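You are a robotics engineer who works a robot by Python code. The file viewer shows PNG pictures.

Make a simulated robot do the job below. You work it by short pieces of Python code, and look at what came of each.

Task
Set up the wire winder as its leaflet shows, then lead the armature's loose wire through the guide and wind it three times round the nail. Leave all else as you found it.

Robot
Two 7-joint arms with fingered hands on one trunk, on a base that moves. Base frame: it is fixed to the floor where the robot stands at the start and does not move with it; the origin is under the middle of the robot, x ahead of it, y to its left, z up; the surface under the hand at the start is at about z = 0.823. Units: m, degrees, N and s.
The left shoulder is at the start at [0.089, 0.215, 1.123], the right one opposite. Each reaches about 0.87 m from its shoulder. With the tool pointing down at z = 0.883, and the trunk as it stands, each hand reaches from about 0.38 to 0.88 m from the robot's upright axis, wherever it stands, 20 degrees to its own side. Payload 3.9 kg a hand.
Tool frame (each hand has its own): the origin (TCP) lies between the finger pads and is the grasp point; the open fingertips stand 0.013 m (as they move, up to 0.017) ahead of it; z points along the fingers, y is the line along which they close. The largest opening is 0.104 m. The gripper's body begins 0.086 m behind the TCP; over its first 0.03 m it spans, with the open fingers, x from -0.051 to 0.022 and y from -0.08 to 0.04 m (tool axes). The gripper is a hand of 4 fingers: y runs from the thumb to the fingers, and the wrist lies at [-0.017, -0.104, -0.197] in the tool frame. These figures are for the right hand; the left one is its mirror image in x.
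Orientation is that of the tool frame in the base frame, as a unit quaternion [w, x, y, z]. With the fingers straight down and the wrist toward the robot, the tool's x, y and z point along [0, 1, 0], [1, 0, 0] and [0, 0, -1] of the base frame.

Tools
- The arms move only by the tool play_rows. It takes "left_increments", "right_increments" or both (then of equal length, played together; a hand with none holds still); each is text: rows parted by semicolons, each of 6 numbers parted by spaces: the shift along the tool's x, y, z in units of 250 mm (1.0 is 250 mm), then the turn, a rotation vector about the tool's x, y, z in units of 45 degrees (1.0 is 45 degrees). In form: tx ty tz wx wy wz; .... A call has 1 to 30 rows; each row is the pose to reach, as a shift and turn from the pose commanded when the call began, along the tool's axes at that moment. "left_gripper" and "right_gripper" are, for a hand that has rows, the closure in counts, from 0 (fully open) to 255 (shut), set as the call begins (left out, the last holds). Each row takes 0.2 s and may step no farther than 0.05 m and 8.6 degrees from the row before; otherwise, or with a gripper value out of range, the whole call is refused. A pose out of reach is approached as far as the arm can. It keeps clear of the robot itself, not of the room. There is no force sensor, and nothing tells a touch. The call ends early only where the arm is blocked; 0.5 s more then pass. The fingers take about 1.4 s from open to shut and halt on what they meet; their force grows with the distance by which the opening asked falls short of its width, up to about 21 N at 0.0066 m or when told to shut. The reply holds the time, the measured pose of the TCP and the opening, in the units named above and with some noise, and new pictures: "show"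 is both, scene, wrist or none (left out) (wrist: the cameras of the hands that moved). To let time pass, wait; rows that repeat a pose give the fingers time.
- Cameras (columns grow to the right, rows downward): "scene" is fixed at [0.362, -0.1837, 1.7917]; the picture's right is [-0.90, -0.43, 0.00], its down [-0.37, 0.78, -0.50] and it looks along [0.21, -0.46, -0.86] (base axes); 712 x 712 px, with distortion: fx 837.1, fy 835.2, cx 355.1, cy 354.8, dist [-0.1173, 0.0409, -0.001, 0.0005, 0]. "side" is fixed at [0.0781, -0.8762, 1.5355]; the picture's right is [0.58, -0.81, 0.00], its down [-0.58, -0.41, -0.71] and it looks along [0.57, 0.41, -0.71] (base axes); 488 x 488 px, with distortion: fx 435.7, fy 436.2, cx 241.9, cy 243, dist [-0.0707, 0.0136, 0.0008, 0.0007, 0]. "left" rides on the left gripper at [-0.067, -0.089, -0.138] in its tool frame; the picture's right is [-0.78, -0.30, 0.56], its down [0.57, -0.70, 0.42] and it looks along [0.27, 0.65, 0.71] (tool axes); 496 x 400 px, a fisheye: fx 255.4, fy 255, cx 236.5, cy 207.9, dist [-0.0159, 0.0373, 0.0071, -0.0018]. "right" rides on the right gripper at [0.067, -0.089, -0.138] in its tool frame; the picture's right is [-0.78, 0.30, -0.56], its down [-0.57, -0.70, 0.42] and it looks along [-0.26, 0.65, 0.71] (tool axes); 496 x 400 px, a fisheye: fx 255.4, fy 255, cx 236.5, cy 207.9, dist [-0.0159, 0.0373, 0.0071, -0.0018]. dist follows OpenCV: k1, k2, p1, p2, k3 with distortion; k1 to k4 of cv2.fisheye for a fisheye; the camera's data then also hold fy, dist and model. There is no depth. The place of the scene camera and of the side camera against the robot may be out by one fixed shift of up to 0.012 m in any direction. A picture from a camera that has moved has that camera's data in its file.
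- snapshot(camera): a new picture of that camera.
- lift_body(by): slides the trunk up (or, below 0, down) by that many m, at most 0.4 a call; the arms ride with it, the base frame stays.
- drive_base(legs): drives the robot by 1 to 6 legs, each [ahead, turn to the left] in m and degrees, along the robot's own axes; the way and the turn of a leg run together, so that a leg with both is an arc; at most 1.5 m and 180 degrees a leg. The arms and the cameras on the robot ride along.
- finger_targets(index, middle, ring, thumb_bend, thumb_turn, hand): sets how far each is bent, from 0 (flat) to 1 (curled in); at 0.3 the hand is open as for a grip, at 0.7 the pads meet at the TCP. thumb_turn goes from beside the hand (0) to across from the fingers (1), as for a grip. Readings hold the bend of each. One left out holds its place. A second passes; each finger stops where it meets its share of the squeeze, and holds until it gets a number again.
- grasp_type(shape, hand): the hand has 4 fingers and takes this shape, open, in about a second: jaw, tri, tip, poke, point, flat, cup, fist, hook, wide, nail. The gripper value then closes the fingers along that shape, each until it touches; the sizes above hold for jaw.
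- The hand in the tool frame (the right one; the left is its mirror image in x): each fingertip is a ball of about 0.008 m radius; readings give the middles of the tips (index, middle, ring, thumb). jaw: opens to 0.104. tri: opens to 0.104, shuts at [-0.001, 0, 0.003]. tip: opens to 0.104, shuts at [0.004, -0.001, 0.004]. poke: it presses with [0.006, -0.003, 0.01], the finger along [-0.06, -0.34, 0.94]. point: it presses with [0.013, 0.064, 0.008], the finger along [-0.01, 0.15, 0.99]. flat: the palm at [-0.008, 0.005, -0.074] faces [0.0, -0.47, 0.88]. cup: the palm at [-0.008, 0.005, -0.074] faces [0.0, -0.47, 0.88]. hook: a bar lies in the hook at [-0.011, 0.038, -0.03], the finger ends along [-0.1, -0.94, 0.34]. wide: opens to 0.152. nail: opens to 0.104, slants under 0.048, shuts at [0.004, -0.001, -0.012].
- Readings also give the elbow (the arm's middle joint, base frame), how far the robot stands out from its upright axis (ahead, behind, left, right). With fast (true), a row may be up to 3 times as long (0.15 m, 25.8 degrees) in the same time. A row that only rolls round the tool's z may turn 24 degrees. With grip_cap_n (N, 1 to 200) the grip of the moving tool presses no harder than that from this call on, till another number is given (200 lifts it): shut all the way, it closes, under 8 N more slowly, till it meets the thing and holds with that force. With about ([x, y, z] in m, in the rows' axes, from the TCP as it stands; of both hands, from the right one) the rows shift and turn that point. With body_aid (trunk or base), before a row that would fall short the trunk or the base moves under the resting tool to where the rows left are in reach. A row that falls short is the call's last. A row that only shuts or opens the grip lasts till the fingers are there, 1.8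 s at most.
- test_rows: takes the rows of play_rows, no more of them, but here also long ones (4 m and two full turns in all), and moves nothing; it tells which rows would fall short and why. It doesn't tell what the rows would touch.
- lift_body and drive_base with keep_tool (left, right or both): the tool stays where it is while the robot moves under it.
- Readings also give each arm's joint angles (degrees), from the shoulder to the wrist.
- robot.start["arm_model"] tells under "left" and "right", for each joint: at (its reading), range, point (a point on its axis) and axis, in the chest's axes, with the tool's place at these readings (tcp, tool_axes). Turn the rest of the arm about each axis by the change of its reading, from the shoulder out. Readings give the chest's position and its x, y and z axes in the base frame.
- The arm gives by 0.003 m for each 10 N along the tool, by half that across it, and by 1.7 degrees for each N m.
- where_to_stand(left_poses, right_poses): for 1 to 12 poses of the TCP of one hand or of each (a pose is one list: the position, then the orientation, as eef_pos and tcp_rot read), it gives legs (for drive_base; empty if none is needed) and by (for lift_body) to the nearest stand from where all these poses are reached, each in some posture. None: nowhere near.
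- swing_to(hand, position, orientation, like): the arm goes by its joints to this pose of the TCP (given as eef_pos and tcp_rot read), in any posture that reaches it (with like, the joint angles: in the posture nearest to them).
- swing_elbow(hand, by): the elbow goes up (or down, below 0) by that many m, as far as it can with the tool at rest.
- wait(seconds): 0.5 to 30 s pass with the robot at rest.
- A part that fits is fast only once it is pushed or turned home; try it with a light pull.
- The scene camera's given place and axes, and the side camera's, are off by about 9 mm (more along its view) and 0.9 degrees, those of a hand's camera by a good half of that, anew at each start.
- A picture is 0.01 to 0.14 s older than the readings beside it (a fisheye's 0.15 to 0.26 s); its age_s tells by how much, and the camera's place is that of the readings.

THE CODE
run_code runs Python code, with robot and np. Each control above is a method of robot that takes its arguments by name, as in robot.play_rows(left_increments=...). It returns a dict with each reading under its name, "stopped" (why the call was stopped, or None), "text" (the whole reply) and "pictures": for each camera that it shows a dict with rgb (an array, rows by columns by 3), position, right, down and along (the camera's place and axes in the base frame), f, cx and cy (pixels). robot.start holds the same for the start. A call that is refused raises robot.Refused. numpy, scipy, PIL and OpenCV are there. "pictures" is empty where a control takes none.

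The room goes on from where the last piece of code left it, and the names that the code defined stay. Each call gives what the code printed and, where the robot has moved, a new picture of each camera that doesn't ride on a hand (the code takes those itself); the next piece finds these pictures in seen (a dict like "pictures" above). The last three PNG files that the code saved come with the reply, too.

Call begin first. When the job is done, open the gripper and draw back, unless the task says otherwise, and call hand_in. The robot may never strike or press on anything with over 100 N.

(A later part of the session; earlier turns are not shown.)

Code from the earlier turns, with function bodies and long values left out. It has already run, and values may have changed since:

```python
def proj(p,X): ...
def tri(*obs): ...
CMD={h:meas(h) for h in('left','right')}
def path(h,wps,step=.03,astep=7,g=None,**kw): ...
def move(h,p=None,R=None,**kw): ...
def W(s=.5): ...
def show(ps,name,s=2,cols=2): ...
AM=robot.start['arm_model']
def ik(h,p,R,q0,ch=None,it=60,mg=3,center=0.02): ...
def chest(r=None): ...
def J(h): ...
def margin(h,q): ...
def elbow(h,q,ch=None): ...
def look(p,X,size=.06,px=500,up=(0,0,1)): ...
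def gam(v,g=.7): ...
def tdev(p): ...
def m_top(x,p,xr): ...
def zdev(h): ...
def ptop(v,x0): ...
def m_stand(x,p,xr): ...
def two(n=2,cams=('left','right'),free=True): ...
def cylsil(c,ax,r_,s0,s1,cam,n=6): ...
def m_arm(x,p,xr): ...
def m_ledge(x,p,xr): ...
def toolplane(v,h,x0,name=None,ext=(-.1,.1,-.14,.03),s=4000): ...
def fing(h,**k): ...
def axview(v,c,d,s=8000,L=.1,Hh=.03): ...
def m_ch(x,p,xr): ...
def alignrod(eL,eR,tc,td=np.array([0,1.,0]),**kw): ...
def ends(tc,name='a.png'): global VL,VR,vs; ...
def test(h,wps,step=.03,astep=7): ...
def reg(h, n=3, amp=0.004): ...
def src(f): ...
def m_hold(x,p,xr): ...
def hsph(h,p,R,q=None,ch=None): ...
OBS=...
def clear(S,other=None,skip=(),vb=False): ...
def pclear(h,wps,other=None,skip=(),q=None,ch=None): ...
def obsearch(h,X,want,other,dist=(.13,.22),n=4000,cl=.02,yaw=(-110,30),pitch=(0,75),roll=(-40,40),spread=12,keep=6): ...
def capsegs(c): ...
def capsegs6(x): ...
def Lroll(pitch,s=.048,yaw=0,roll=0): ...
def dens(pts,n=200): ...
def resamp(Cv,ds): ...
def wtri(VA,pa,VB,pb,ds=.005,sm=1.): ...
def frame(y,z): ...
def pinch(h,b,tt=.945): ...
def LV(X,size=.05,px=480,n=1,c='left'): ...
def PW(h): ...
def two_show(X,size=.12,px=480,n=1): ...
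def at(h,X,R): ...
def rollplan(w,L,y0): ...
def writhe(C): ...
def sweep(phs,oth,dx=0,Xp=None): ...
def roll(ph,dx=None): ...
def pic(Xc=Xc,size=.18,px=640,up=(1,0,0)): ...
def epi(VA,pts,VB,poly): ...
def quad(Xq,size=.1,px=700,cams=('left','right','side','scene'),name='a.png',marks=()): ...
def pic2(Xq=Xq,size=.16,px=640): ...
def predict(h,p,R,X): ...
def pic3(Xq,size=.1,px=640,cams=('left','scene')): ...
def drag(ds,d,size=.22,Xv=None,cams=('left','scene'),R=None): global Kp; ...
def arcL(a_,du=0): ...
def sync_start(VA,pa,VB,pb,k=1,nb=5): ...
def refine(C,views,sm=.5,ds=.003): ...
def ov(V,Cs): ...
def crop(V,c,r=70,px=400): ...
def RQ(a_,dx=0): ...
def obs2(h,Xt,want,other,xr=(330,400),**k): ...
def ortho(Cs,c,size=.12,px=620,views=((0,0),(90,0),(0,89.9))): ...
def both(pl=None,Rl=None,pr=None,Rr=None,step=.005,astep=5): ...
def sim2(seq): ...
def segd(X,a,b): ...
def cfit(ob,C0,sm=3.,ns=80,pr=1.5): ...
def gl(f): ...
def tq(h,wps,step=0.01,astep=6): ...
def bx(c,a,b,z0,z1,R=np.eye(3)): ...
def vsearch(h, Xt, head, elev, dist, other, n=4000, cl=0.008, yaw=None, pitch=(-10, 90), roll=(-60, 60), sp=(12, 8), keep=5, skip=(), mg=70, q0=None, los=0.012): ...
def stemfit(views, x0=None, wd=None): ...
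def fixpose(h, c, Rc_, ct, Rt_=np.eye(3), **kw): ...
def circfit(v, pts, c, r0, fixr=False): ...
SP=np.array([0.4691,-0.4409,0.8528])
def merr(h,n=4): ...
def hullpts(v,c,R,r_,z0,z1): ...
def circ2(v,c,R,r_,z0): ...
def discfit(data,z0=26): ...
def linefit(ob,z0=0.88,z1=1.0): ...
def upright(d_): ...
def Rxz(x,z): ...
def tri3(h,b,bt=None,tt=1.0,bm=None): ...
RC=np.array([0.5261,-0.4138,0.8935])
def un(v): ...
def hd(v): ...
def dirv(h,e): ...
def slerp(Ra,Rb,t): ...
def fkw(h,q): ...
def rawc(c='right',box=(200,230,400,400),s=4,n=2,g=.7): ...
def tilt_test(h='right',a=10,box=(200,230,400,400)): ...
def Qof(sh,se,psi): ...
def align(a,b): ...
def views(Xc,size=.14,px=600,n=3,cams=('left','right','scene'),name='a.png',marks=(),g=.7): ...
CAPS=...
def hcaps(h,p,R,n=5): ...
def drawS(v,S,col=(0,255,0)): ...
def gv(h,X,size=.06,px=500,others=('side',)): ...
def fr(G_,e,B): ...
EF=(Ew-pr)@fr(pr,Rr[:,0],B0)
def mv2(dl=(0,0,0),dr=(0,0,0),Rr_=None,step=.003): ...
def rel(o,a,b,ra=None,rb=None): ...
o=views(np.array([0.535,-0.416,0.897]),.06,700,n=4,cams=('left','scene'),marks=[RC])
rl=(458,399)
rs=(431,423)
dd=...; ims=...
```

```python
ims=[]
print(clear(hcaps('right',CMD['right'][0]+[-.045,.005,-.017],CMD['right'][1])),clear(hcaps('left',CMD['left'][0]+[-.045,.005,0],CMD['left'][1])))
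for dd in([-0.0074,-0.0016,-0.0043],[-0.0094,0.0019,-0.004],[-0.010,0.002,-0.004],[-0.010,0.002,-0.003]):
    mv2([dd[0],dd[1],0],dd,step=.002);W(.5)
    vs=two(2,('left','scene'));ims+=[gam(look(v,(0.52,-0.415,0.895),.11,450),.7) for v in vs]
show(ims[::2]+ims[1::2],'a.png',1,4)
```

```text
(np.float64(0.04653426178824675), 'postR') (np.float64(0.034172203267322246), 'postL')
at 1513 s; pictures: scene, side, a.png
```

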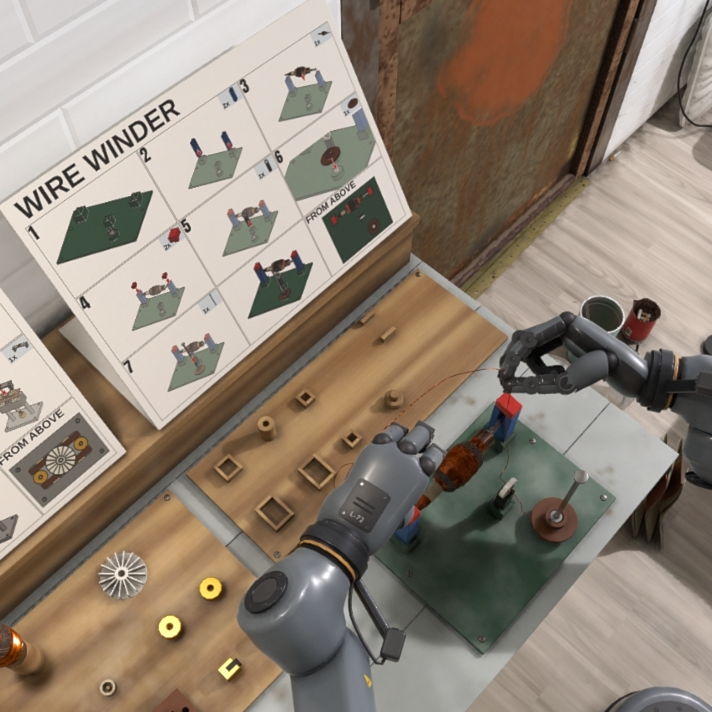

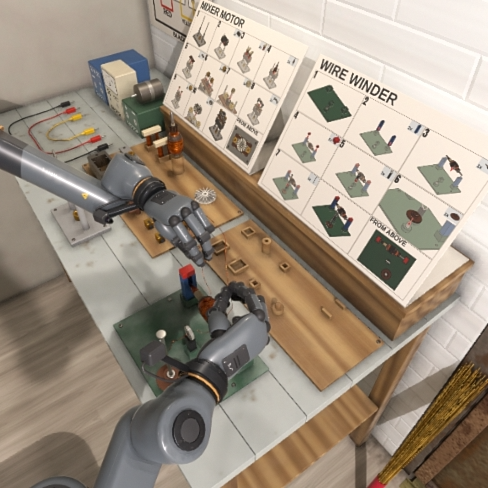

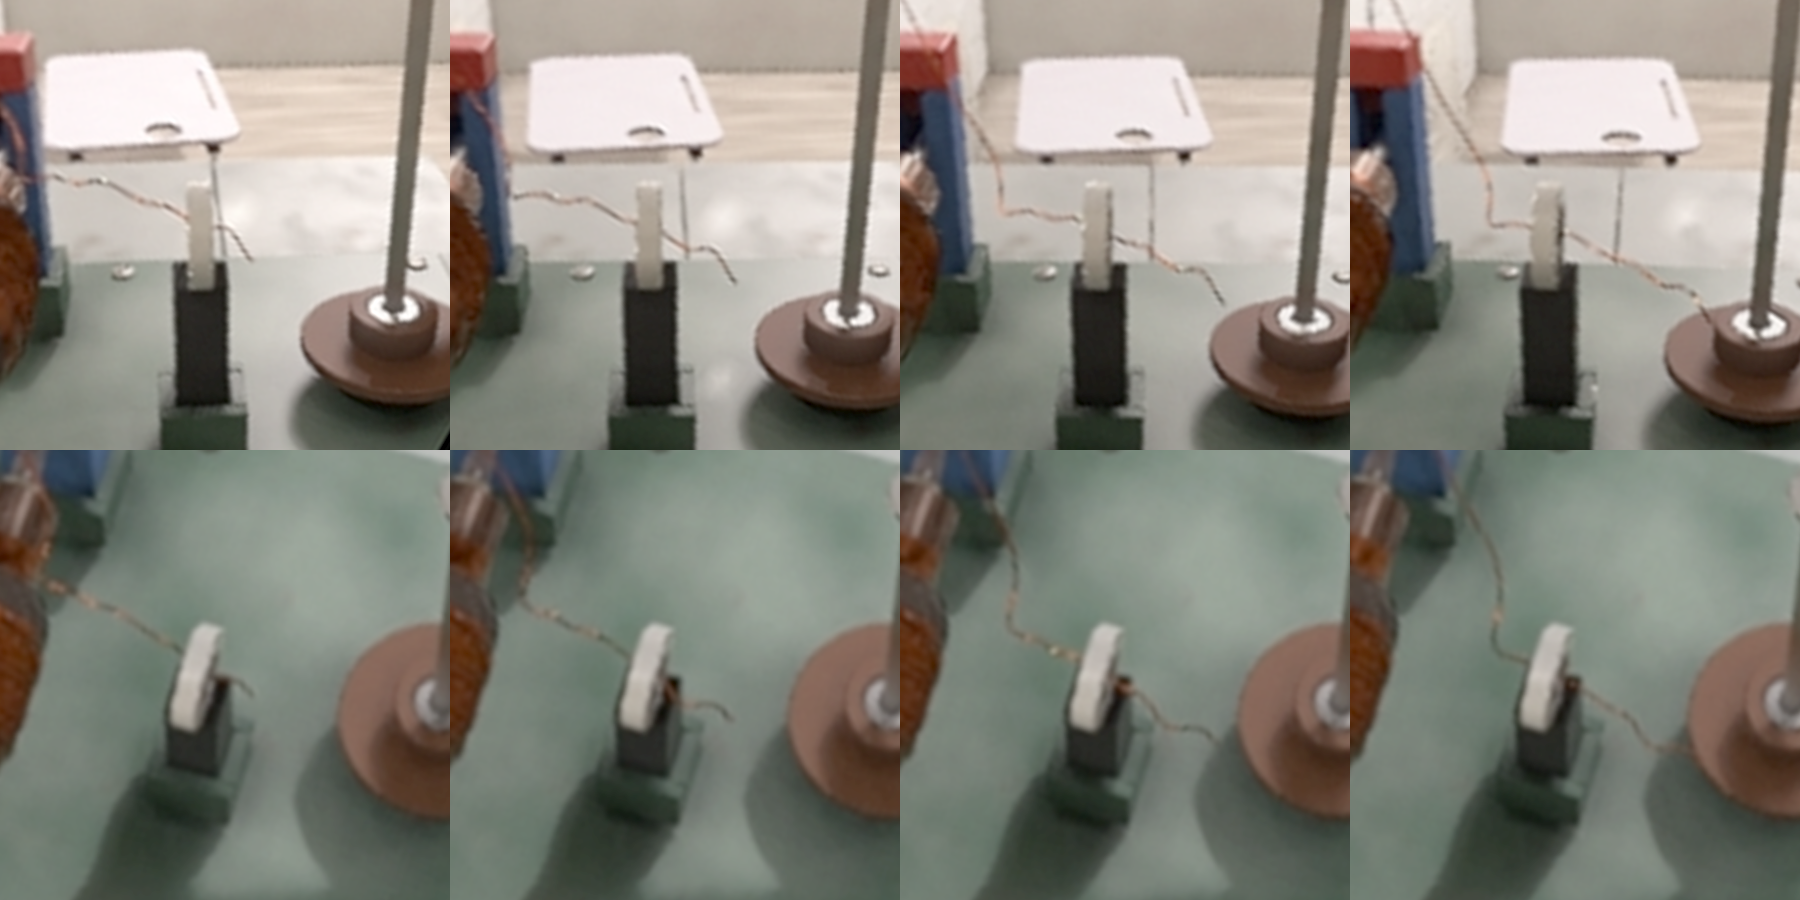

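```python
print(EF.round(4),CMD['right'][0])
pr,Rr=CMD['right']
def cfg(e,ph,i,t=0,off=(0,0,0)):
    F=fr(np.zeros(3),e,dirv(ph,-30)*.2);X=EF[i]*(1-t)+EF[i+1]*t;G_=RC+off-F@X;return G_,G_+EF@F.T
for ph in(60,70,80):
    G_,Ep=cfg(Rr[:,0],ph,5,.3);print('now',ph,G_.round(3),Ep[-1].round(3),hd(Ep[8]-Ep[4]))
for (eh,el,ph,i) in((80,72,72,4),(70,68,72,3),(65,62,72,2),(62,58,72,1),(62,55,72,0)):
    G_,Ep=cfg(dirv(eh,el),ph,i);R=Rxz(dirv(eh,el),dirv(75,0))
    print(eh,el,G_.round(3),'tip',Ep[-1].round(3),'H',Ep[4].round(3),'stub',hd(Ep[8]-Ep[4]),'straight',hd(Ep[2]-Ep[0]),clear(hcaps('right',G_,R)))
```

```text
[[-0.071   0.0195  0.0284]
 [-0.0851  0.027   0.041 ]
 [-0.0954  0.032   0.0539]
 [-0.0996  0.0389  0.0618]
 [-0.0985  0.0504  0.0693]
 [-0.0984  0.0514  0.0815]
 [-0.0998  0.0496  0.0948]
 [-0.1031  0.0487  0.1049]
 [-0.1037  0.0518  0.116 ]
 [-0.1114  0.0465  0.1244]
 [-0.114   0.0473  0.1285]] [ 0.5847 -0.4622  1.0102]
now 60 [ 0.576 -0.469  1.013] [ 0.487 -0.403  0.873] [155. -15.]
now 70 [ 0.588 -0.459  1.011] [ 0.485 -0.409  0.875] [164. -13.]
now 80 [ 0.599 -0.448  1.008] [ 0.484 -0.416  0.876] [173. -11.]
80 72 [ 0.583 -0.449  1.005] tip [ 0.468 -0.404  0.877] H [ 0.526 -0.414  0.894] stub [164.  -9.] straight [153. -48.] (np.float64(0.04225412555564005), 'postR')
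70 68 [ 0.586 -0.433  1.   ] tip [ 0.463 -0.39   0.878] H [ 0.522 -0.401  0.89 ] stub [162.  -6.] straight [156. -46.] (np.float64(0.03798401647915389), 'postR')
65 62 [ 0.587 -0.418  0.99 ] tip [ 0.457 -0.384  0.874] H [ 0.516 -0.395  0.883] stub [162.  -4.] straight [161. -44.] (np.float64(0.03416744486458517), 'postR')
62 58 [ 0.578 -0.41   0.976] tip [ 0.443 -0.38   0.865] H [ 0.502 -0.391  0.872] stub [161.  -2.] straight [164. -42.] (np.float64(0.027018471755914673), 'postR')
62 55 [ 0.567 -0.403  0.96 ] tip [ 0.428 -0.378  0.851] H [ 0.488 -0.389  0.857] stub [161.  -1.] straight [167. -41.] (np.float64(0.02128877266629786), 'postR')
at 1513 s; pictures: none, as the robot has not moved
```

```python
G_,Ep=cfg(dirv(72,70),72,4,0,(0,-0.001,0));print(G_)
mv2((-0.005,0.02,0.0),G_-CMD['right'][0],Rxz(dirv(72,70),dirv(70,0)),step=.002);W(.5)
o=views(np.array([0.515,-0.41,0.895]),.13,600,cams=('left','scene'),name='b.png')
move('left',np.array([0.53,-0.31,1.0]),step=.006);W(.8)
o=views(np.array([0.515,-0.41,0.895]),.13,600,cams=('left','scene'))
```

```text
[ 0.5878 -0.4492  1.0033]
at 1520 s; pictures: scene, side, b.png, a.png
```

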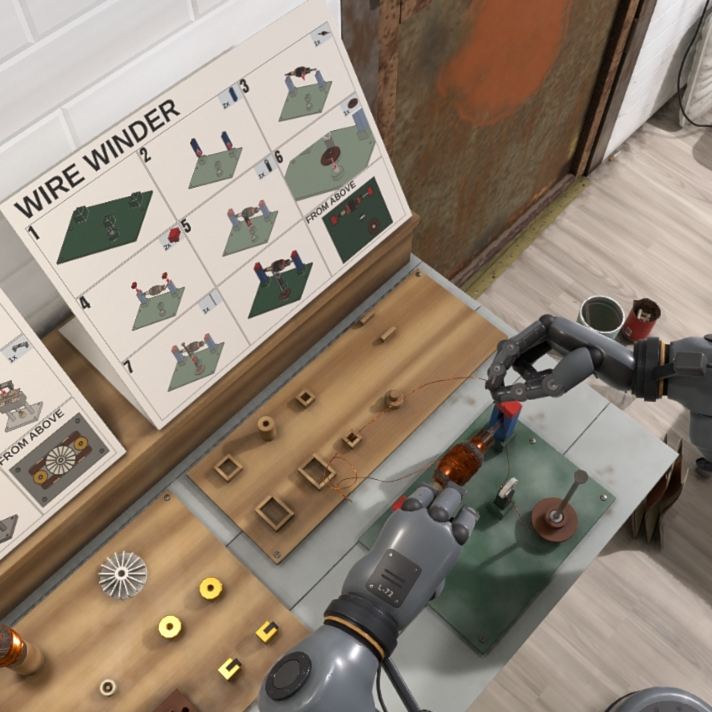

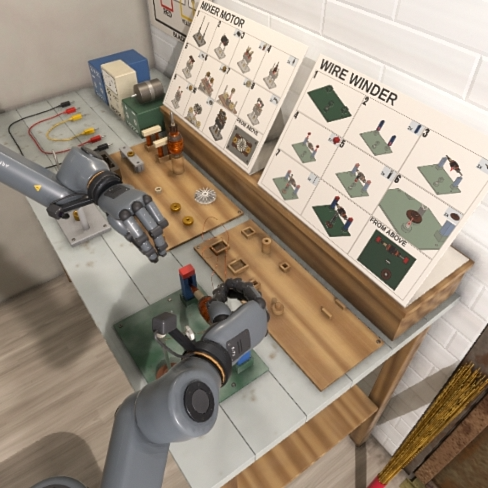

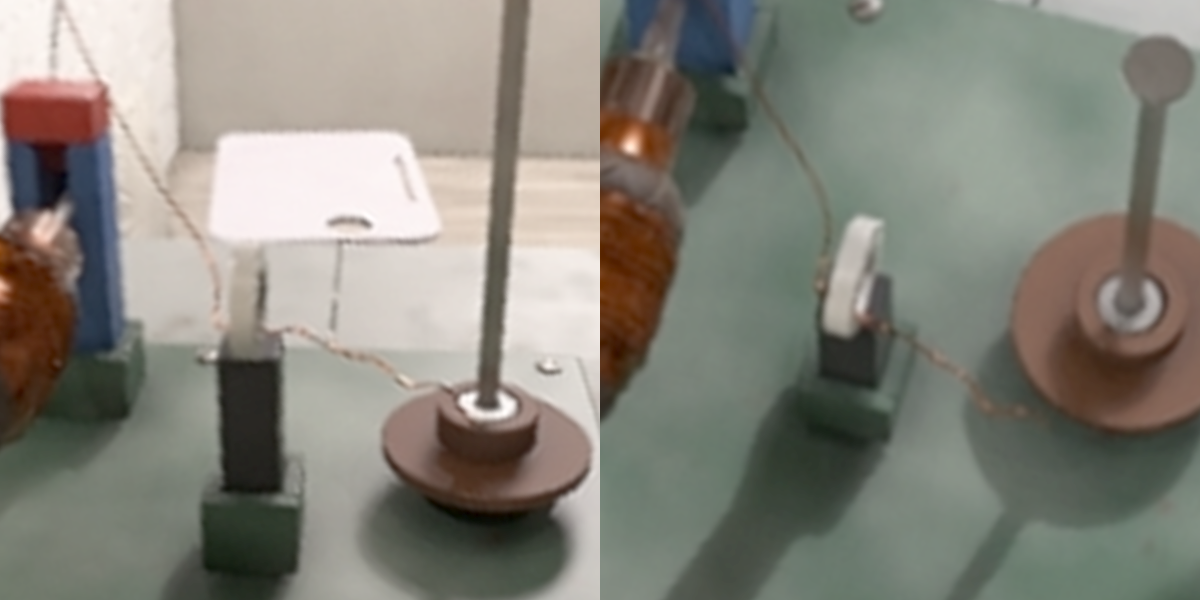

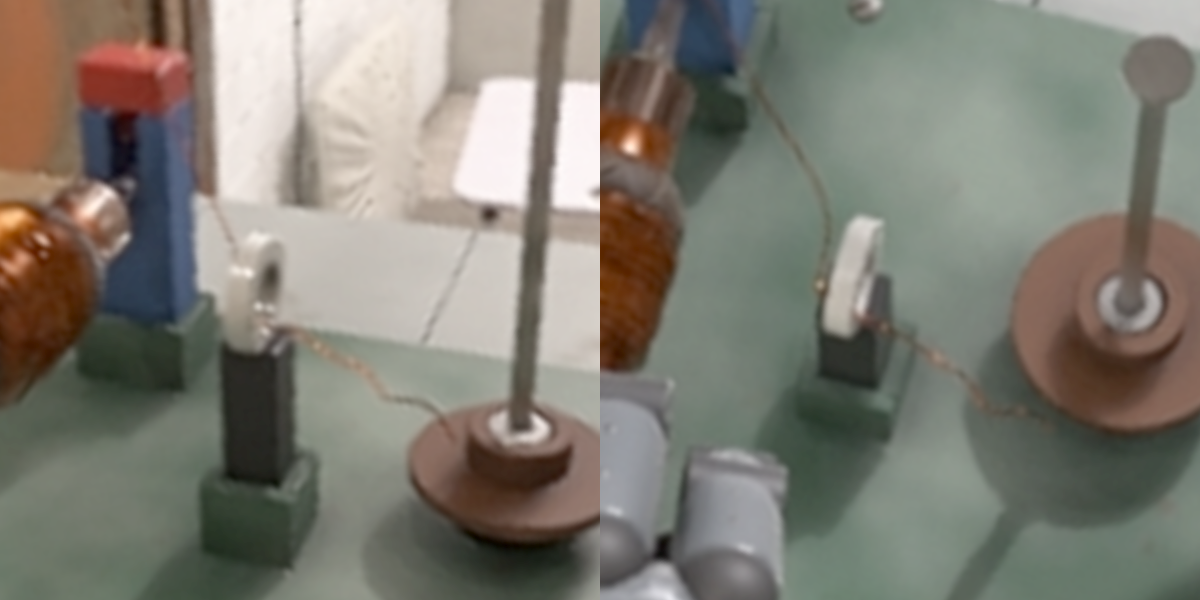

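```python
pL=[(205,190),(235,245),(280,328),(300,332),(325,352),(360,362),(378,385),(392,398),(425,402),(445,420),(457,441)]
pS=[(150,75),(195,145),(222,195),(228,245),(220,285),(235,308),(262,318),(300,335),(335,358),(368,377),(388,405),(425,412),(450,425)]
r=epi(o[0],pL,o[1],pS);print(CMD['right'][0]+EF@fr(np.zeros(3),dirv(72,70),dirv(72,-30)*.2).T)
```

```text
(205, 190) [((192, 140), [0.5464, -0.435, 0.9068])]
(235, 245) [((239, 310), [0.5247, -0.3971, 0.9123])]
(280, 328) [((281, 325), [0.5179, -0.4052, 0.89])]
(300, 332) [((301, 336), [0.5129, -0.4037, 0.8906])]
(325, 352) [((326, 353), [0.507, -0.4026, 0.8873])]
(360, 362) [((360, 370), [0.4987, -0.4006, 0.8874])]
(378, 385) [((377, 391), [0.494, -0.3982, 0.884])]
(392, 398) [((391, 407), [0.4904, -0.396, 0.8828])]
(425, 402) [((422, 412), [0.4836, -0.3968, 0.8827])]
(445, 420) [((441, 417), [0.4796, -0.3986, 0.878])]
(457, 441) []
[[ 0.559  -0.4461  0.9299]
 [ 0.5477 -0.4401  0.9142]
 [ 0.5357 -0.435   0.9027]
 [ 0.5298 -0.4277  0.8964]
 [ 0.5261 -0.4148  0.8935]
 [ 0.5149 -0.41    0.8933]
 [ 0.5016 -0.408   0.8926]
 [ 0.4913 -0.4067  0.8898]
 [ 0.4816 -0.4008  0.8881]
 [ 0.4712 -0.4054  0.8827]
 [ 0.4674 -0.4043  0.88  ]]
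at 1520 s; pictures: none, as the robot has not moved
```

```python
ims=[]
for (eh,el,ph,i,t) in((86,70,88,4,0),(88,68,90,3,.5),(86,66,88,3,0),(80,63,83,2,.3)):
    G_,Ep=cfg(dirv(eh,el),ph,i,t,(-0.002,-0.002,0.001));R=Rxz(dirv(eh,el),dirv(75,0))
    print(G_.round(3),Ep[-1].round(3),clear(hcaps('right',G_,R),hcaps('left',*CMD['left'])))
    move('right',G_,R,step=.002,astep=2);W(.5)
    vs=two(2,('left','scene'));ims+=[gam(look(v,(0.51,-0.412,0.892),.11,450),.7) for v in vs]
show(ims[::2]+ims[1::2],'a.png',1,4)
```

```text
[ 0.594 -0.432  1.004] [ 0.465 -0.421  0.882] (np.float64(0.041952094361960277), 'postR')
[ 0.591 -0.421  1.002] [ 0.461 -0.418  0.88 ] (np.float64(0.04347152731097394), 'postR')
[ 0.587 -0.414  1.001] [ 0.457 -0.411  0.879] (np.float64(0.04464260910322766), 'postR')
[ 0.584 -0.41   0.995] [ 0.453 -0.402  0.875] (np.float64(0.04212851850711635), 'postR')
at 1528 s; pictures: scene, side, a.png
```

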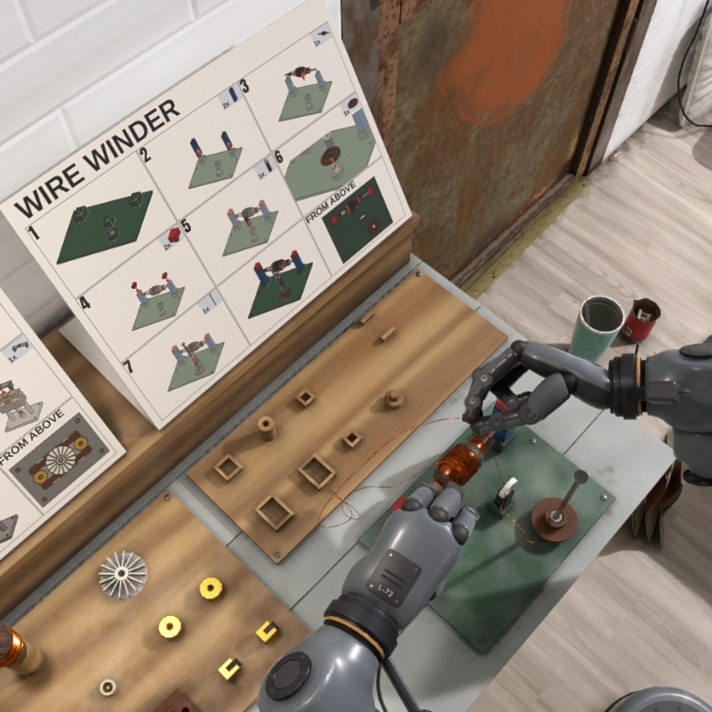

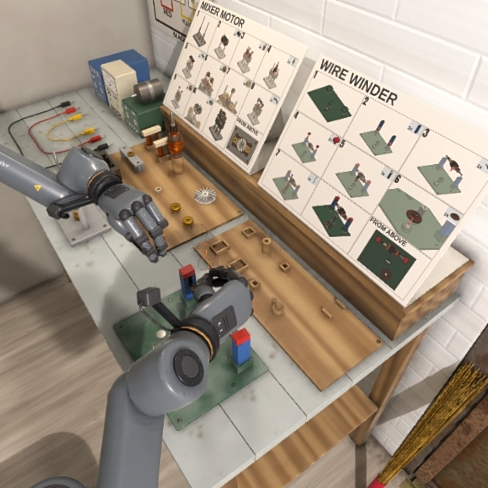

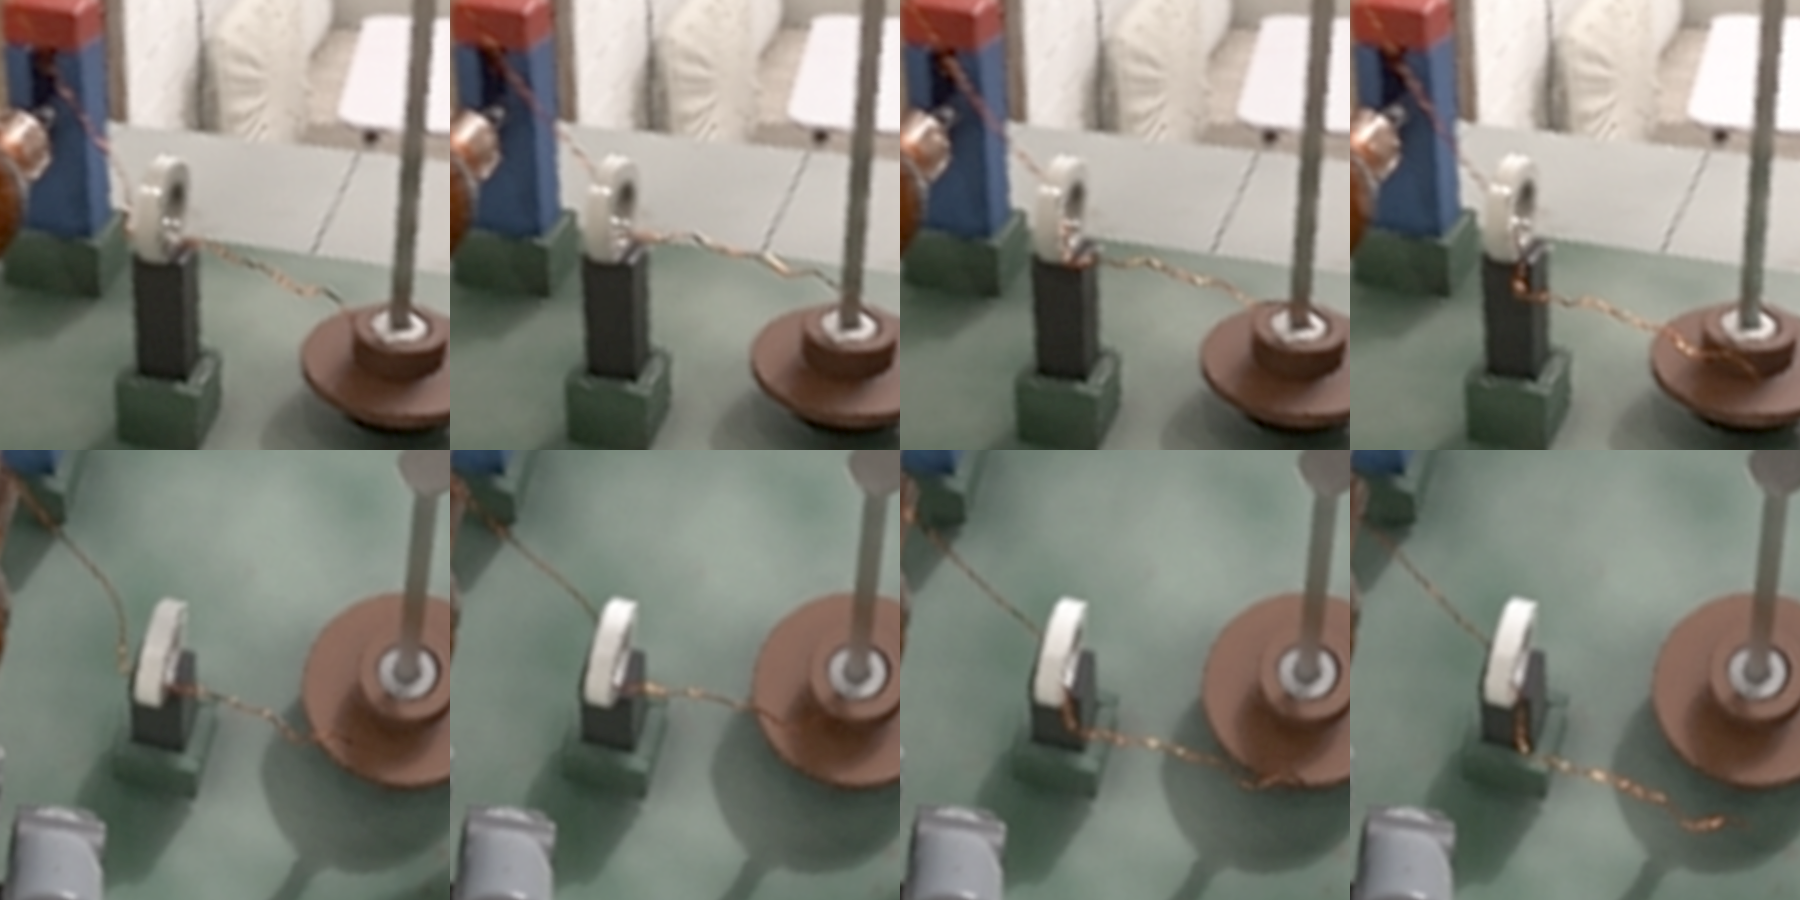

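```python
G_,Ep=cfg(dirv(80,58),83,1,.6,(-0.002,-0.002,0.002));R=Rxz(dirv(80,58),dirv(75,0));print(G_,clear(hcaps('right',G_,R),hcaps('left',*CMD['left'])))
move('right',G_,R,step=.002,astep=2);W(1)
o=views(np.array([0.49,-0.40,0.88]),.11,700,n=4,cams=('left','scene','side'))
```

```text
[ 0.5777 -0.4     0.9876] (np.float64(0.04333913775703291), 'postR')
at 1531 s; pictures: scene, side
```

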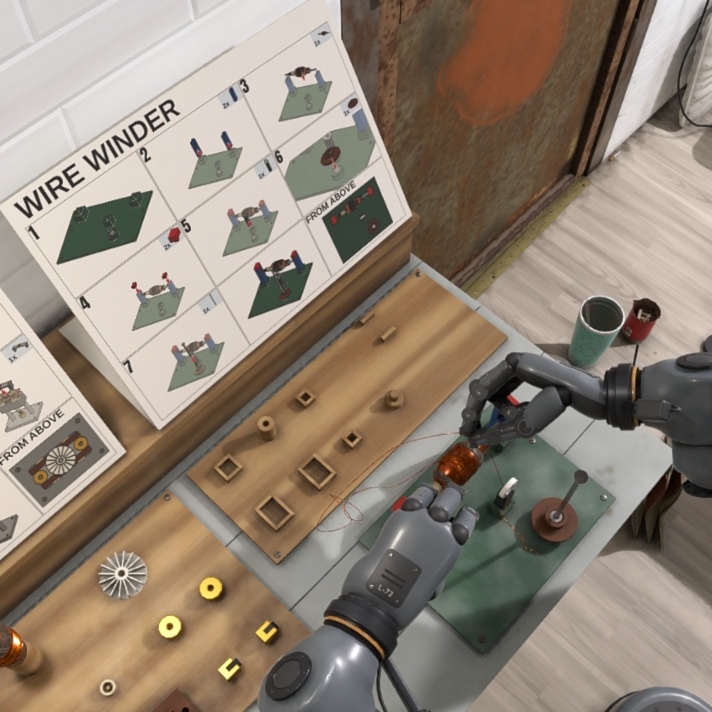

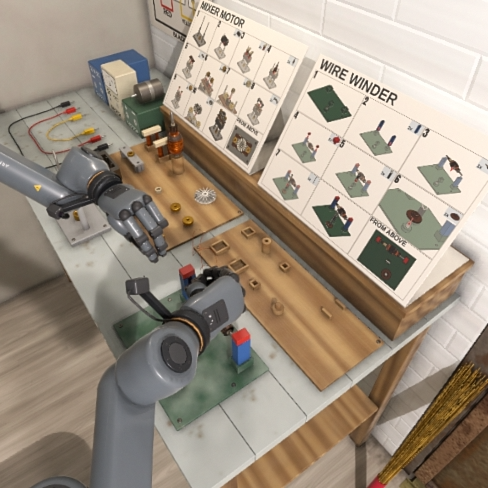

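```python
o=views([0.49,-0.40,0.88],.11,700,cams=('left','scene','side'))
show(o,'b.png',1,3)
```

```text
at 1531 s; pictures: none, as the robot has not moved
```

```python
import os
print(os.getcwd(), [(f,os.path.getsize(f)) for f in os.listdir('.') if f.endswith('.png')])
show(o[:2],'c.png',1,2)
show(o[2:],'d.png',1,1)
print([v['rgb'].shape for v in o])
```

```text
/workdir/runs/start0 [('a.png', 874220), ('c.png', 1275832), ('b.png', 874220)]
[(700, 700, 3), (700, 700, 3), (700, 700, 3)]
at 1531 s; pictures: c.png, d.png
```

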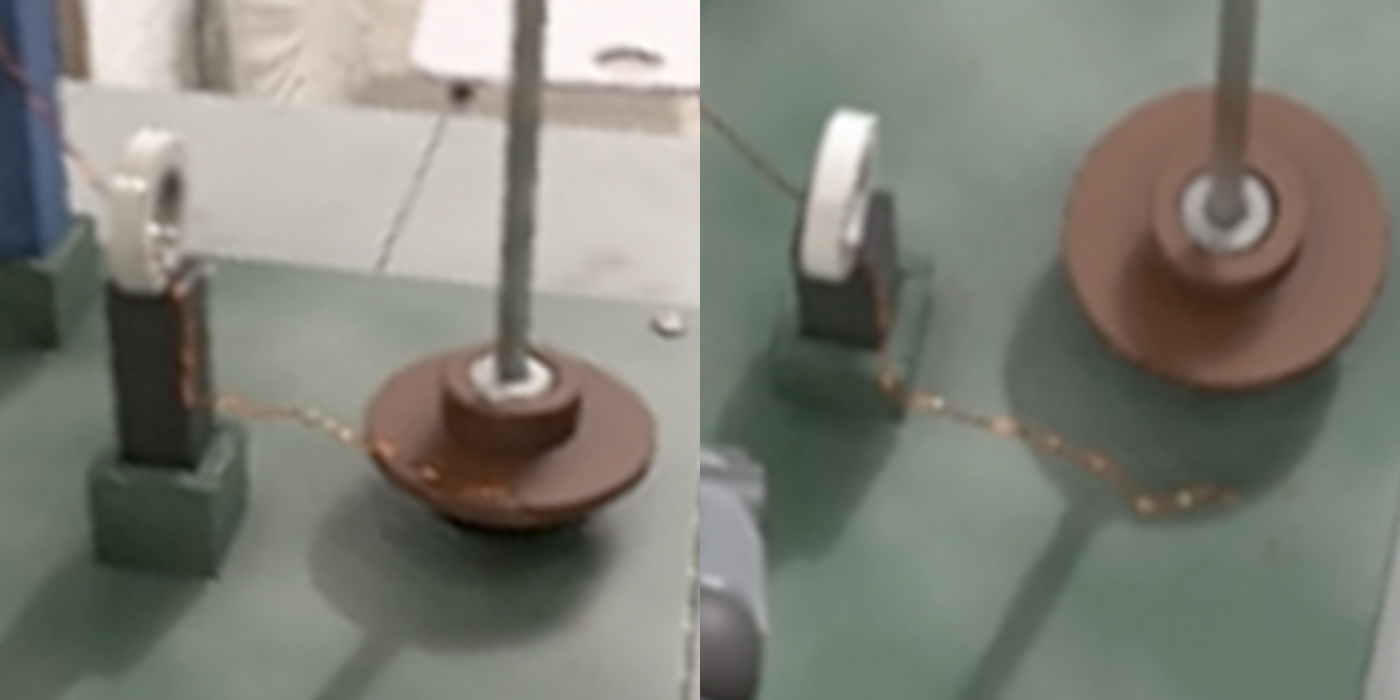

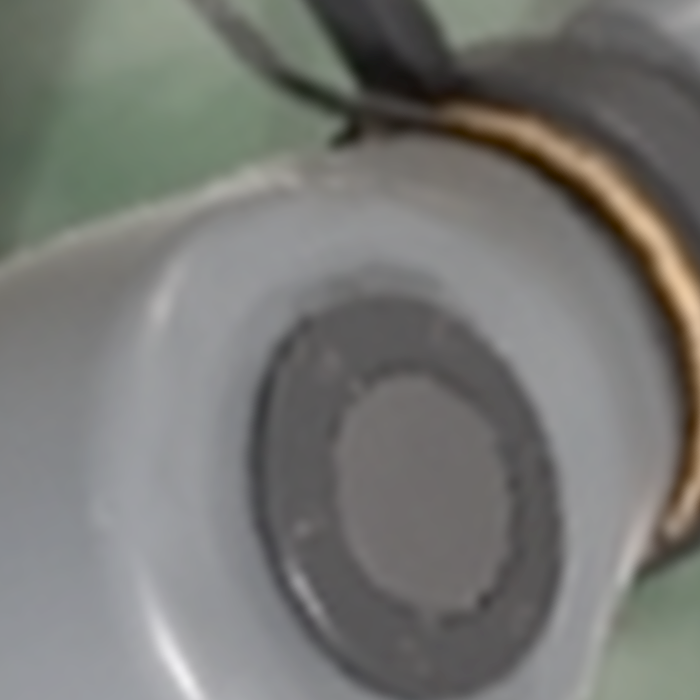

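```python
print(proj(o[0],RC),proj(o[1],RC),proj(o[0],[SP[0],SP[1],.853]),proj(o[1],[SP[0],SP[1],.853]))
r=epi(o[0],[(183,285),(192,402),(228,404),(300,414),(345,435),(385,450),(430,472),(455,490),(490,492),(520,498)],o[1],[(165,250),(178,290),(188,382),(235,402),(305,425),(355,443),(400,462),(445,505),(485,498),(545,498)])
print(tri((o[0],np.array([192,402.])),(o[1],np.array([188,382.]))))
print(tri((o[0],np.array([522,500.])),(o[1],np.array([542,498.]))))
print(tri((o[0],np.array([150,200.])),(o[1],np.array([142,192.]))))
print(tri((o[0],np.array([512,378.])),(o[1],np.array([527,212.]))))
print(o[0]['position'],o[1]['position'])
print(CAPS); print(OBS.keys())
```

```text
[152.878 210.409] [142.7456 191.8036] [511.154  374.3884] [527.7995 207.9405]
(183, 285) [((193, 386), [0.5106, -0.3816, 0.8992])]
(192, 402) [((192, 385), [0.5137, -0.3918, 0.8719])]
(228, 404) [((230, 401), [0.5072, -0.3899, 0.8737])]
(300, 414) [((301, 424), [0.4952, -0.3882, 0.8748])]
(345, 435) [((345, 440), [0.488, -0.388, 0.8721])]
(385, 450) [((384, 453), [0.4817, -0.3878, 0.8704])]
(430, 472) [((427, 492), [0.4737, -0.3824, 0.8712])]
(455, 490) [((451, 506), [0.4697, -0.3817, 0.869])]
(490, 492) [((485, 498), [0.4648, -0.3848, 0.8673])]
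(520, 498) [((515, 489), [0.4606, -0.3884, 0.8642])]
(array([ 0.5143, -0.3926,  0.8713]), array([0.0003, 0.0003]))
(array([ 0.4581, -0.3875,  0.8647]), array([0.002, 0.002]))
(array([ 0.526 , -0.4127,  0.896 ]), array([0.0001, 0.0001]))
(array([ 0.469 , -0.4404,  0.8526]), array([0.0001, 0.0001]))
[ 0.4376 -0.1693  1.0255] [ 0.4157 -0.0597  1.7643]
[((0, -0.007, 0.002), (0, -0.02, -0.016), 0.0095), ((0, -0.02, -0.016), (0.003, -0.034, -0.042), 0.012), ((0.003, -0.034, -0.042), (0.008, -0.025, -0.088), 0.015), ((0.007, 0.004, 0.002), (0.009, 0.016, -0.014), 0.01), ((0.009, 0.016, -0.014), (0.011, 0.028, -0.04), 0.011), ((0.011, 0.028, -0.04), (0.012, 0.024, -0.082), 0.012), ((-0.011, 0.004, 0.002), (-0.011, 0.016, -0.014), 0.01), ((-0.011, 0.016, -0.014), (-0.011, 0.028, -0.04), 0.011), ((-0.011, 0.028, -0.04), (-0.011, 0.024, -0.082), 0.012), ((-0.036, 0.024, -0.082), (-0.035, 0.012, -0.035), 0.013), ((-0.035, 0.012, -0.035), (-0.031, -0.01, -0.036), 0.012), ((-0.031, -0.01, -0.036), (-0.03, -0.007, -0.054), 0.01), ((-0.029, 0.012, -0.092), (-0.027, -0.045, -0.135), 0.026), ((0.0, 0.012, -0.092), (-0.003, -0.045, -0.135), 0.024), ((-0.005, -0.04, -0.105), (-0.02, -0.04, -0.11), 0.024), ((-0.015, -0.07, -0.155), (-0.017, -0.104, -0.197), 0.045), ((0.072, -0.098, -0.148), (0.02, -0.07, -0.145), 0.02)]
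dict_keys(['postL', 'postR', 'arm', 'rod1', 'rod2', 'marm', 'guide', 'nail'])
at 1531 s; pictures: none, as the robot has not moved
```

```python
print(J('left'),J('right'),OBS)
XG=np.array([0.487,-0.388,0.872])
oth=hsph('right',*CMD['right'],np.array(J('right')))
for hx in(-3,-15):
  for el in (-75,-65,-55,-45):
    R_=Rxz(dirv(hx,14),dirv(hx-90,el));p_=XG-R_@np.array([0,0,.006])
    q,e=ik('left',p_,R_,np.array(J('left')),None,it=60)
    print(hx,el,np.round(q),round(e,4),round(margin('left',q)),clear(hcaps('left',p_,R_),hcaps('right',*CMD['right'])),clear(hsph('left',p_,R_,q),oth))
```

```text
[66.7, 75.0, -97.1, 101.5, 26.5, 44.2, 41.7] [28.2, 45.3, -50.2, 114.4, 5.9, -37.2, 116.1] {'postL': ([0.586, -0.3087, 0.83], [0.586, -0.3087, 0.912], 0.017), 'postR': ([0.586, -0.4827, 0.83], [0.586, -0.4827, 0.912], 0.017), 'arm': ([0.586, -0.44, 0.8895], [0.586, -0.35, 0.8895], 0.02), 'rod1': ([0.49, 0.013, 0.83], [0.49, 0.013, 1.0], 0.008), 'rod2': ([0.49, 0.1, 0.83], [0.49, 0.1, 1.0], 0.008), 'marm': ([0.78, 0.08, 0.83], [0.78, 0.08, 1.0], 0.022), 'guide': ([0.5261, -0.4138, 0.83], [0.5261, -0.4138, 0.894], 0.014), 'nail': ([0.4691, -0.4409, 0.83], [0.4691, -0.4409, 0.972], 0.008)}
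-3 -75 [  75.   60. -108.  102.   -5.   18.   55.] 0.0 39 (np.float64(0.012904758867744224), 'guide') (np.float64(-0.00364834598946661), 'nail')
-3 -65 [  65.   61. -100.   99.    2.   27.   43.] 0.0 45 (np.float64(0.01393613144678056), 'guide') (np.float64(0.0028924077093653005), 'guide')
-3 -55 [ 58.  59. -95.  93.   8.  38.  34.] 0.0 51 (np.float64(0.014550774178302804), 'guide') (np.float64(0.0063602176385442796), 'guide')
-3 -45 [ 53.  55. -93.  86.  12.  50.  29.] 0.0 54 (np.float64(0.015157500618493065), 'guide') (np.float64(0.00992112702819986), 'guide')
-15 -75 [  74.   57. -104.   92.  -14.   34.   57.] 0.0 43 (np.float64(0.010586353334481454), 'guide') (np.float64(-0.004483137804867185), 'nail')
-15 -65 [ 67.  56. -99.  87.  -6.  43.  47.] 0.0 48 (np.float64(0.013370864331828372), 'guide') (np.float64(0.003344595578008293), 'nail')
-15 -55 [ 61.  53. -96.  80.  -0.  54.  40.] 0.0 51 (np.float64(0.013772757073239062), 'guide') (np.float64(0.007022859552997923), 'guide')
-15 -45 [ 57.  48. -94.  72.   4.  65.  35.] 0.0 50 (np.float64(0.014163417501002513), 'guide') (np.float64(0.009254139721066498), 'guide')
at 1531 s; pictures: none, as the robot has not moved
```

```python
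def carry(az,r,z,sl=20,pit=20,lag=0):
    p=np.array([SP[0]+r*np.cos(np.radians(az)),SP[1]+r*np.sin(np.radians(az)),z])
    a=az-lag
    return p,Rxz(-dirv(a,sl),dirv(a+90,-90+pit))
for pit in (0,15,30):
    q=np.array([58.,59,-95,93,8,38,34]);print('pit',pit)
    for az in range(150,420,30):
        p_,R_=carry(az,.13,.96,20,pit)
        q,e=ik('left',p_,R_,q,None,it=60);print(az,p_.round(3),np.round(q),round(e,4),round(margin('left',q)),elbow('left',q,None).round(2))
print(chest()[0], AM['left']['range'])
```

```text
pit 0
150 [ 0.357 -0.376  0.96 ] [  95.   51. -111.   97.  -31.   63.  100.] 0.0001 36 [ 0.33 -0.05  1.28]
180 [ 0.339 -0.441  0.96 ] [  95.   54. -110.  109.  -34.   37.  128.] 0.0 35 [ 0.32 -0.04  1.28]
210 [ 0.357 -0.506  0.96 ] [ 112.   45. -126.  119.   -3.    1.  132.] 0.0001 21 [ 0.32 -0.1   1.35]
240 [ 0.404 -0.553  0.96 ] [  97.   40. -106.  123.   35.  -39.  113.] 0.0001 21 [ 0.35 -0.11  1.28]
270 [ 0.469 -0.571  0.96 ] [ 80.  29. -89. 112.  35. -71. 120.] 0.0001 32 [ 0.35 -0.14  1.19]
300 [ 0.534 -0.553  0.96 ] [ 75.  17. -81.  96.  34. -91. 133.] 0.0 24 [ 0.35 -0.19  1.15]
330 [ 0.582 -0.506  0.96 ] [  74.   10.  -76.   80.   36. -106.  147.] 0.0001 9 [ 0.34 -0.22  1.14]
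360 [ 0.599 -0.441  0.96 ] [  82.    9.  -81.   69.   57. -112.  169.] 0.0019 3 [ 0.35 -0.24  1.17]
390 [ 0.582 -0.376  0.96 ] [  87.  -20.  -53.    5.   36. -112.  165.] 0.0322 3 [ 0.29 -0.37  1.18]
pit 15
150 [ 0.357 -0.376  0.96 ] [  84.   56. -106.   97.  -22.   64.   91.] 0.0 41 [ 0.31 -0.02  1.24]
180 [ 0.339 -0.441  0.96 ] [  79.   63. -102.  115.  -26.   29.  112.] 0.0 29 [0.29 0.01 1.23]
210 [ 0.357 -0.506  0.96 ] [  86.   56. -110.  127.   -7.  -15.  114.] 0.0 17 [ 0.31 -0.02  1.25]
240 [ 0.404 -0.553  0.96 ] [ 69.  40. -93. 126.   6. -57. 109.] 0.0001 18 [ 0.33 -0.07  1.15]
270 [ 0.469 -0.571  0.96 ] [ 60.  20. -82. 110.   4. -86. 114.] 0.0 29 [ 0.32 -0.15  1.08]
300 [ 0.534 -0.553  0.96 ] [  56.    2.  -72.   86.   -2. -104.  119.] 0.0001 11 [ 0.3  -0.23  1.05]
330 [ 0.582 -0.506  0.96 ] [  55.  -16.  -52.   56.  -19. -111.  124.] 0.0001 4 [ 0.26 -0.31  1.05]
360 [ 0.599 -0.441  0.96 ] [  85.  -20.  -87.   19.   51. -112.  153.] 0.0096 3 [ 0.28 -0.37  1.15]
390 [ 0.582 -0.376  0.96 ] [  94.  -20. -144.   15.  128. -112.  169.] 0.0293 3 [ 0.29 -0.36  1.17]
pit 30
150 [ 0.357 -0.376  0.96 ] [  74.   59. -101.   96.  -13.   66.   81.] 0.0 46 [0.29 0.   1.21]
180 [ 0.339 -0.441  0.96 ] [ 60.  67. -92. 119. -12.  26.  89.] 0.0 25 [0.25 0.04 1.18]
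210 [ 0.357 -0.506  0.96 ] [ 43.  56. -82. 130. -13. -20.  89.] 0.0 14 [0.24 0.02 1.1 ]
240 [ 0.404 -0.553  0.96 ] [ 32.  29. -76. 122. -24. -58.  90.] 0.0 22 [ 0.22 -0.08  0.99]
270 [ 0.469 -0.571  0.96 ] [ 28.   3. -69.  99. -39. -80.  94.] 0.0 26 [ 0.2  -0.2   0.96]
300 [ 0.534 -0.553  0.96 ] [ 37. -14. -61.  70. -45. -98. 108.] 0.0001 9 [ 0.21 -0.29  0.99]
330 [ 0.582 -0.506  0.96 ] [  65.  -20.  -66.   37.   -9. -112.  133.] 0.0119 3 [ 0.27 -0.34  1.09]
360 [ 0.599 -0.441  0.96 ] [  98.  -20. -131.   31.   99. -112.  161.] 0.0293 3 [ 0.29 -0.37  1.19]
390 [ 0.582 -0.376  0.96 ] [  96.  -20. -144.   24.  125. -112.  169.] 0.0946 3 [ 0.29 -0.36  1.18]
[-0.0212 -0.3988  1.2092] [[-66.0, 170.0], [-23.0, 147.0], [-147.0, 147.0], [2.0, 144.0], [-164.0, 164.0], [-115.0, 115.0], [-172.0, 172.0]]
at 1531 s; pictures: none, as the robot has not moved
```

```python
RG=Rxz(dirv(-3,14),dirv(-93,-55));pG=XG-RG@np.array([-.001,0,.006])
pre=pG-RG[:,2]*.028
wps=[(np.array([0.50,-0.335,0.95]),RG),(pre,RG)]
print(pclear('left',wps,oth),tq('left',wps))
tri3('left',.60)
path('left',wps,step=.012);W(.5)
o=views(XG,.09,650,cams=('left','scene'),name='e.png',marks=[XG])
print(J('left'))
```

```text
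(np.float64(0.026), 'nail', 'margin', 44, 'err', np.float64(0.0), array([ 47.,  61., -78.,  93., -11.,  41.,  49.])) every row is in reach
tri3 0.6 [[-8.4, 21.1, 3.5], [11.2, 20.5, 3.9], [0.0, -22.1, 2.5]] [0.6, 0.6, 0.95, 0.61, 1.0]
[63.6, 63.6, -100.4, 98.1, 13.4, 38.8, 31.7]
at 1536 s; pictures: scene, side, e.png
```

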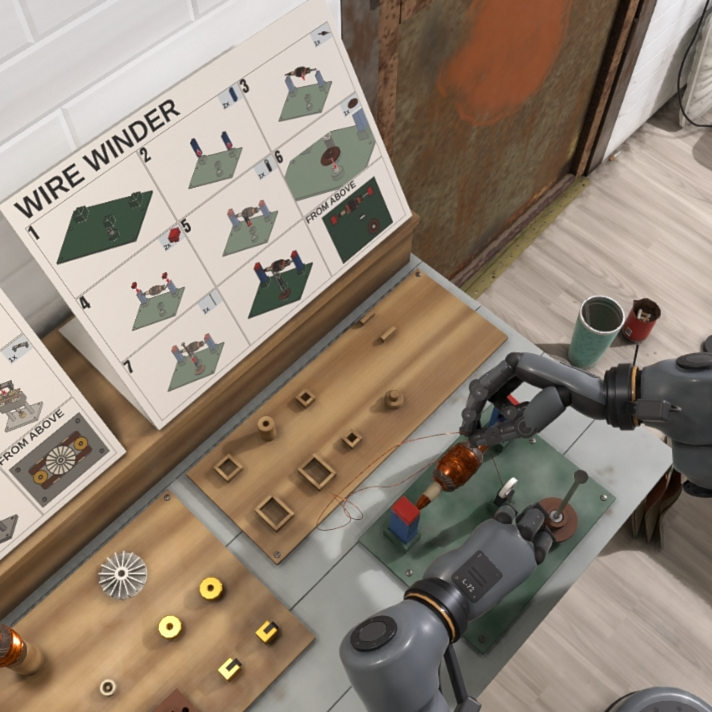

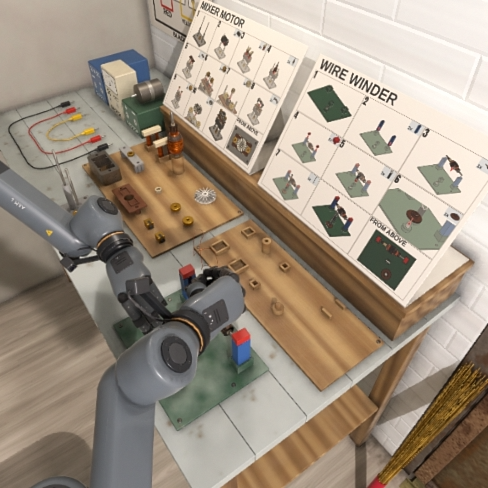

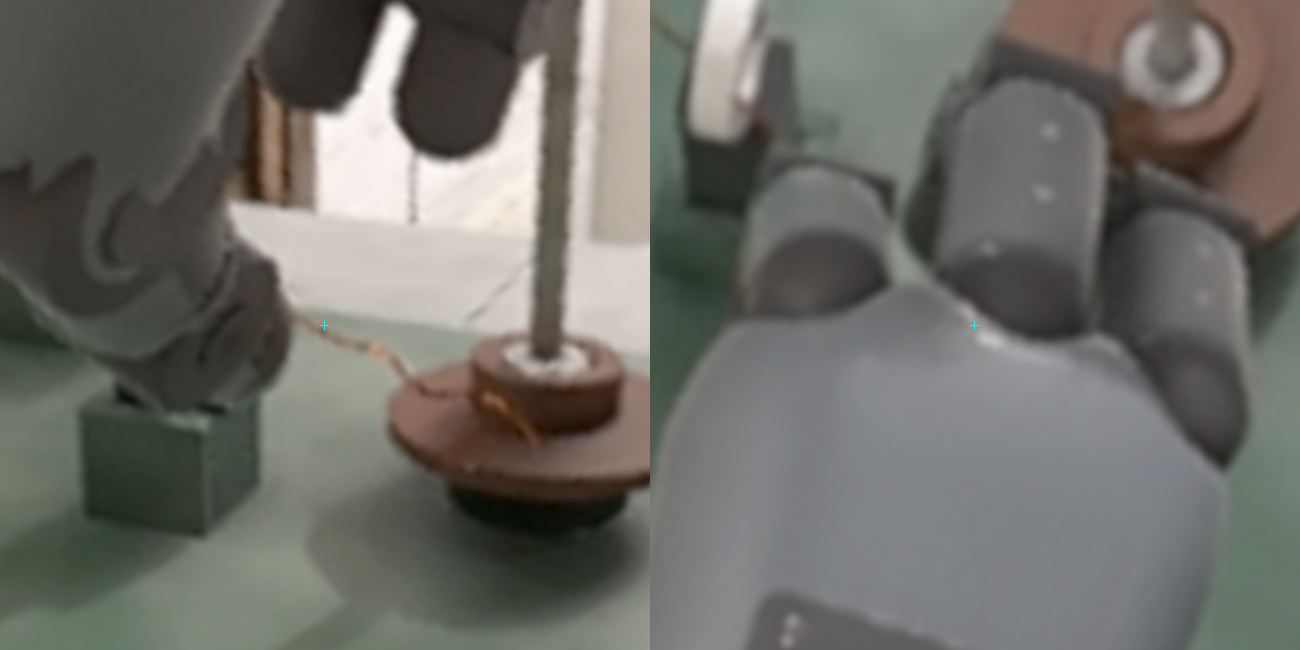

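```python
ims=[]
BL=(96,230,296,400)
tri3('left',.63)
move('left',pG+np.array([0,0,-.0008]),RG,step=.006);W(.5);ims.append(rawc('left',BL,3))
tri3('left',.68);ims.append(rawc('left',BL,3))
tri3('left',.70);ims.append(rawc('left',BL,3))
show(ims,'f.png',1,3)
print(predict('left',*CMD['left'],np.array([CMD['left'][0]+RG@np.array([x,0,.006]) for x in(-.02,-.008,0,.011)])))
```

```text
tri3 0.63 [[-8.2, 16.8, 3.9], [11.2, 17.2, 3.8], [-0.5, -18.1, 2.8]] [0.63, 0.63, 0.95, 0.63, 1.0]
tri3 0.68 [[-7.7, 11.3, 4.4], [10.8, 11.1, 3.8], [0.6, -11.7, 2.3]] [0.68, 0.68, 0.95, 0.68, 1.0]
tri3 0.7 [[-6.3, 7.5, 4.6], [11.2, 7.8, 4.6], [-0.8, -9.0, 3.2]] [0.7, 0.7, 0.95, 0.7, 1.0]
[[265.1186 240.1411]
 [250.8554 249.7202]
 [241.6367 255.8263]
 [229.3945 263.8332]]
at 1540 s; pictures: scene, side, f.png
```

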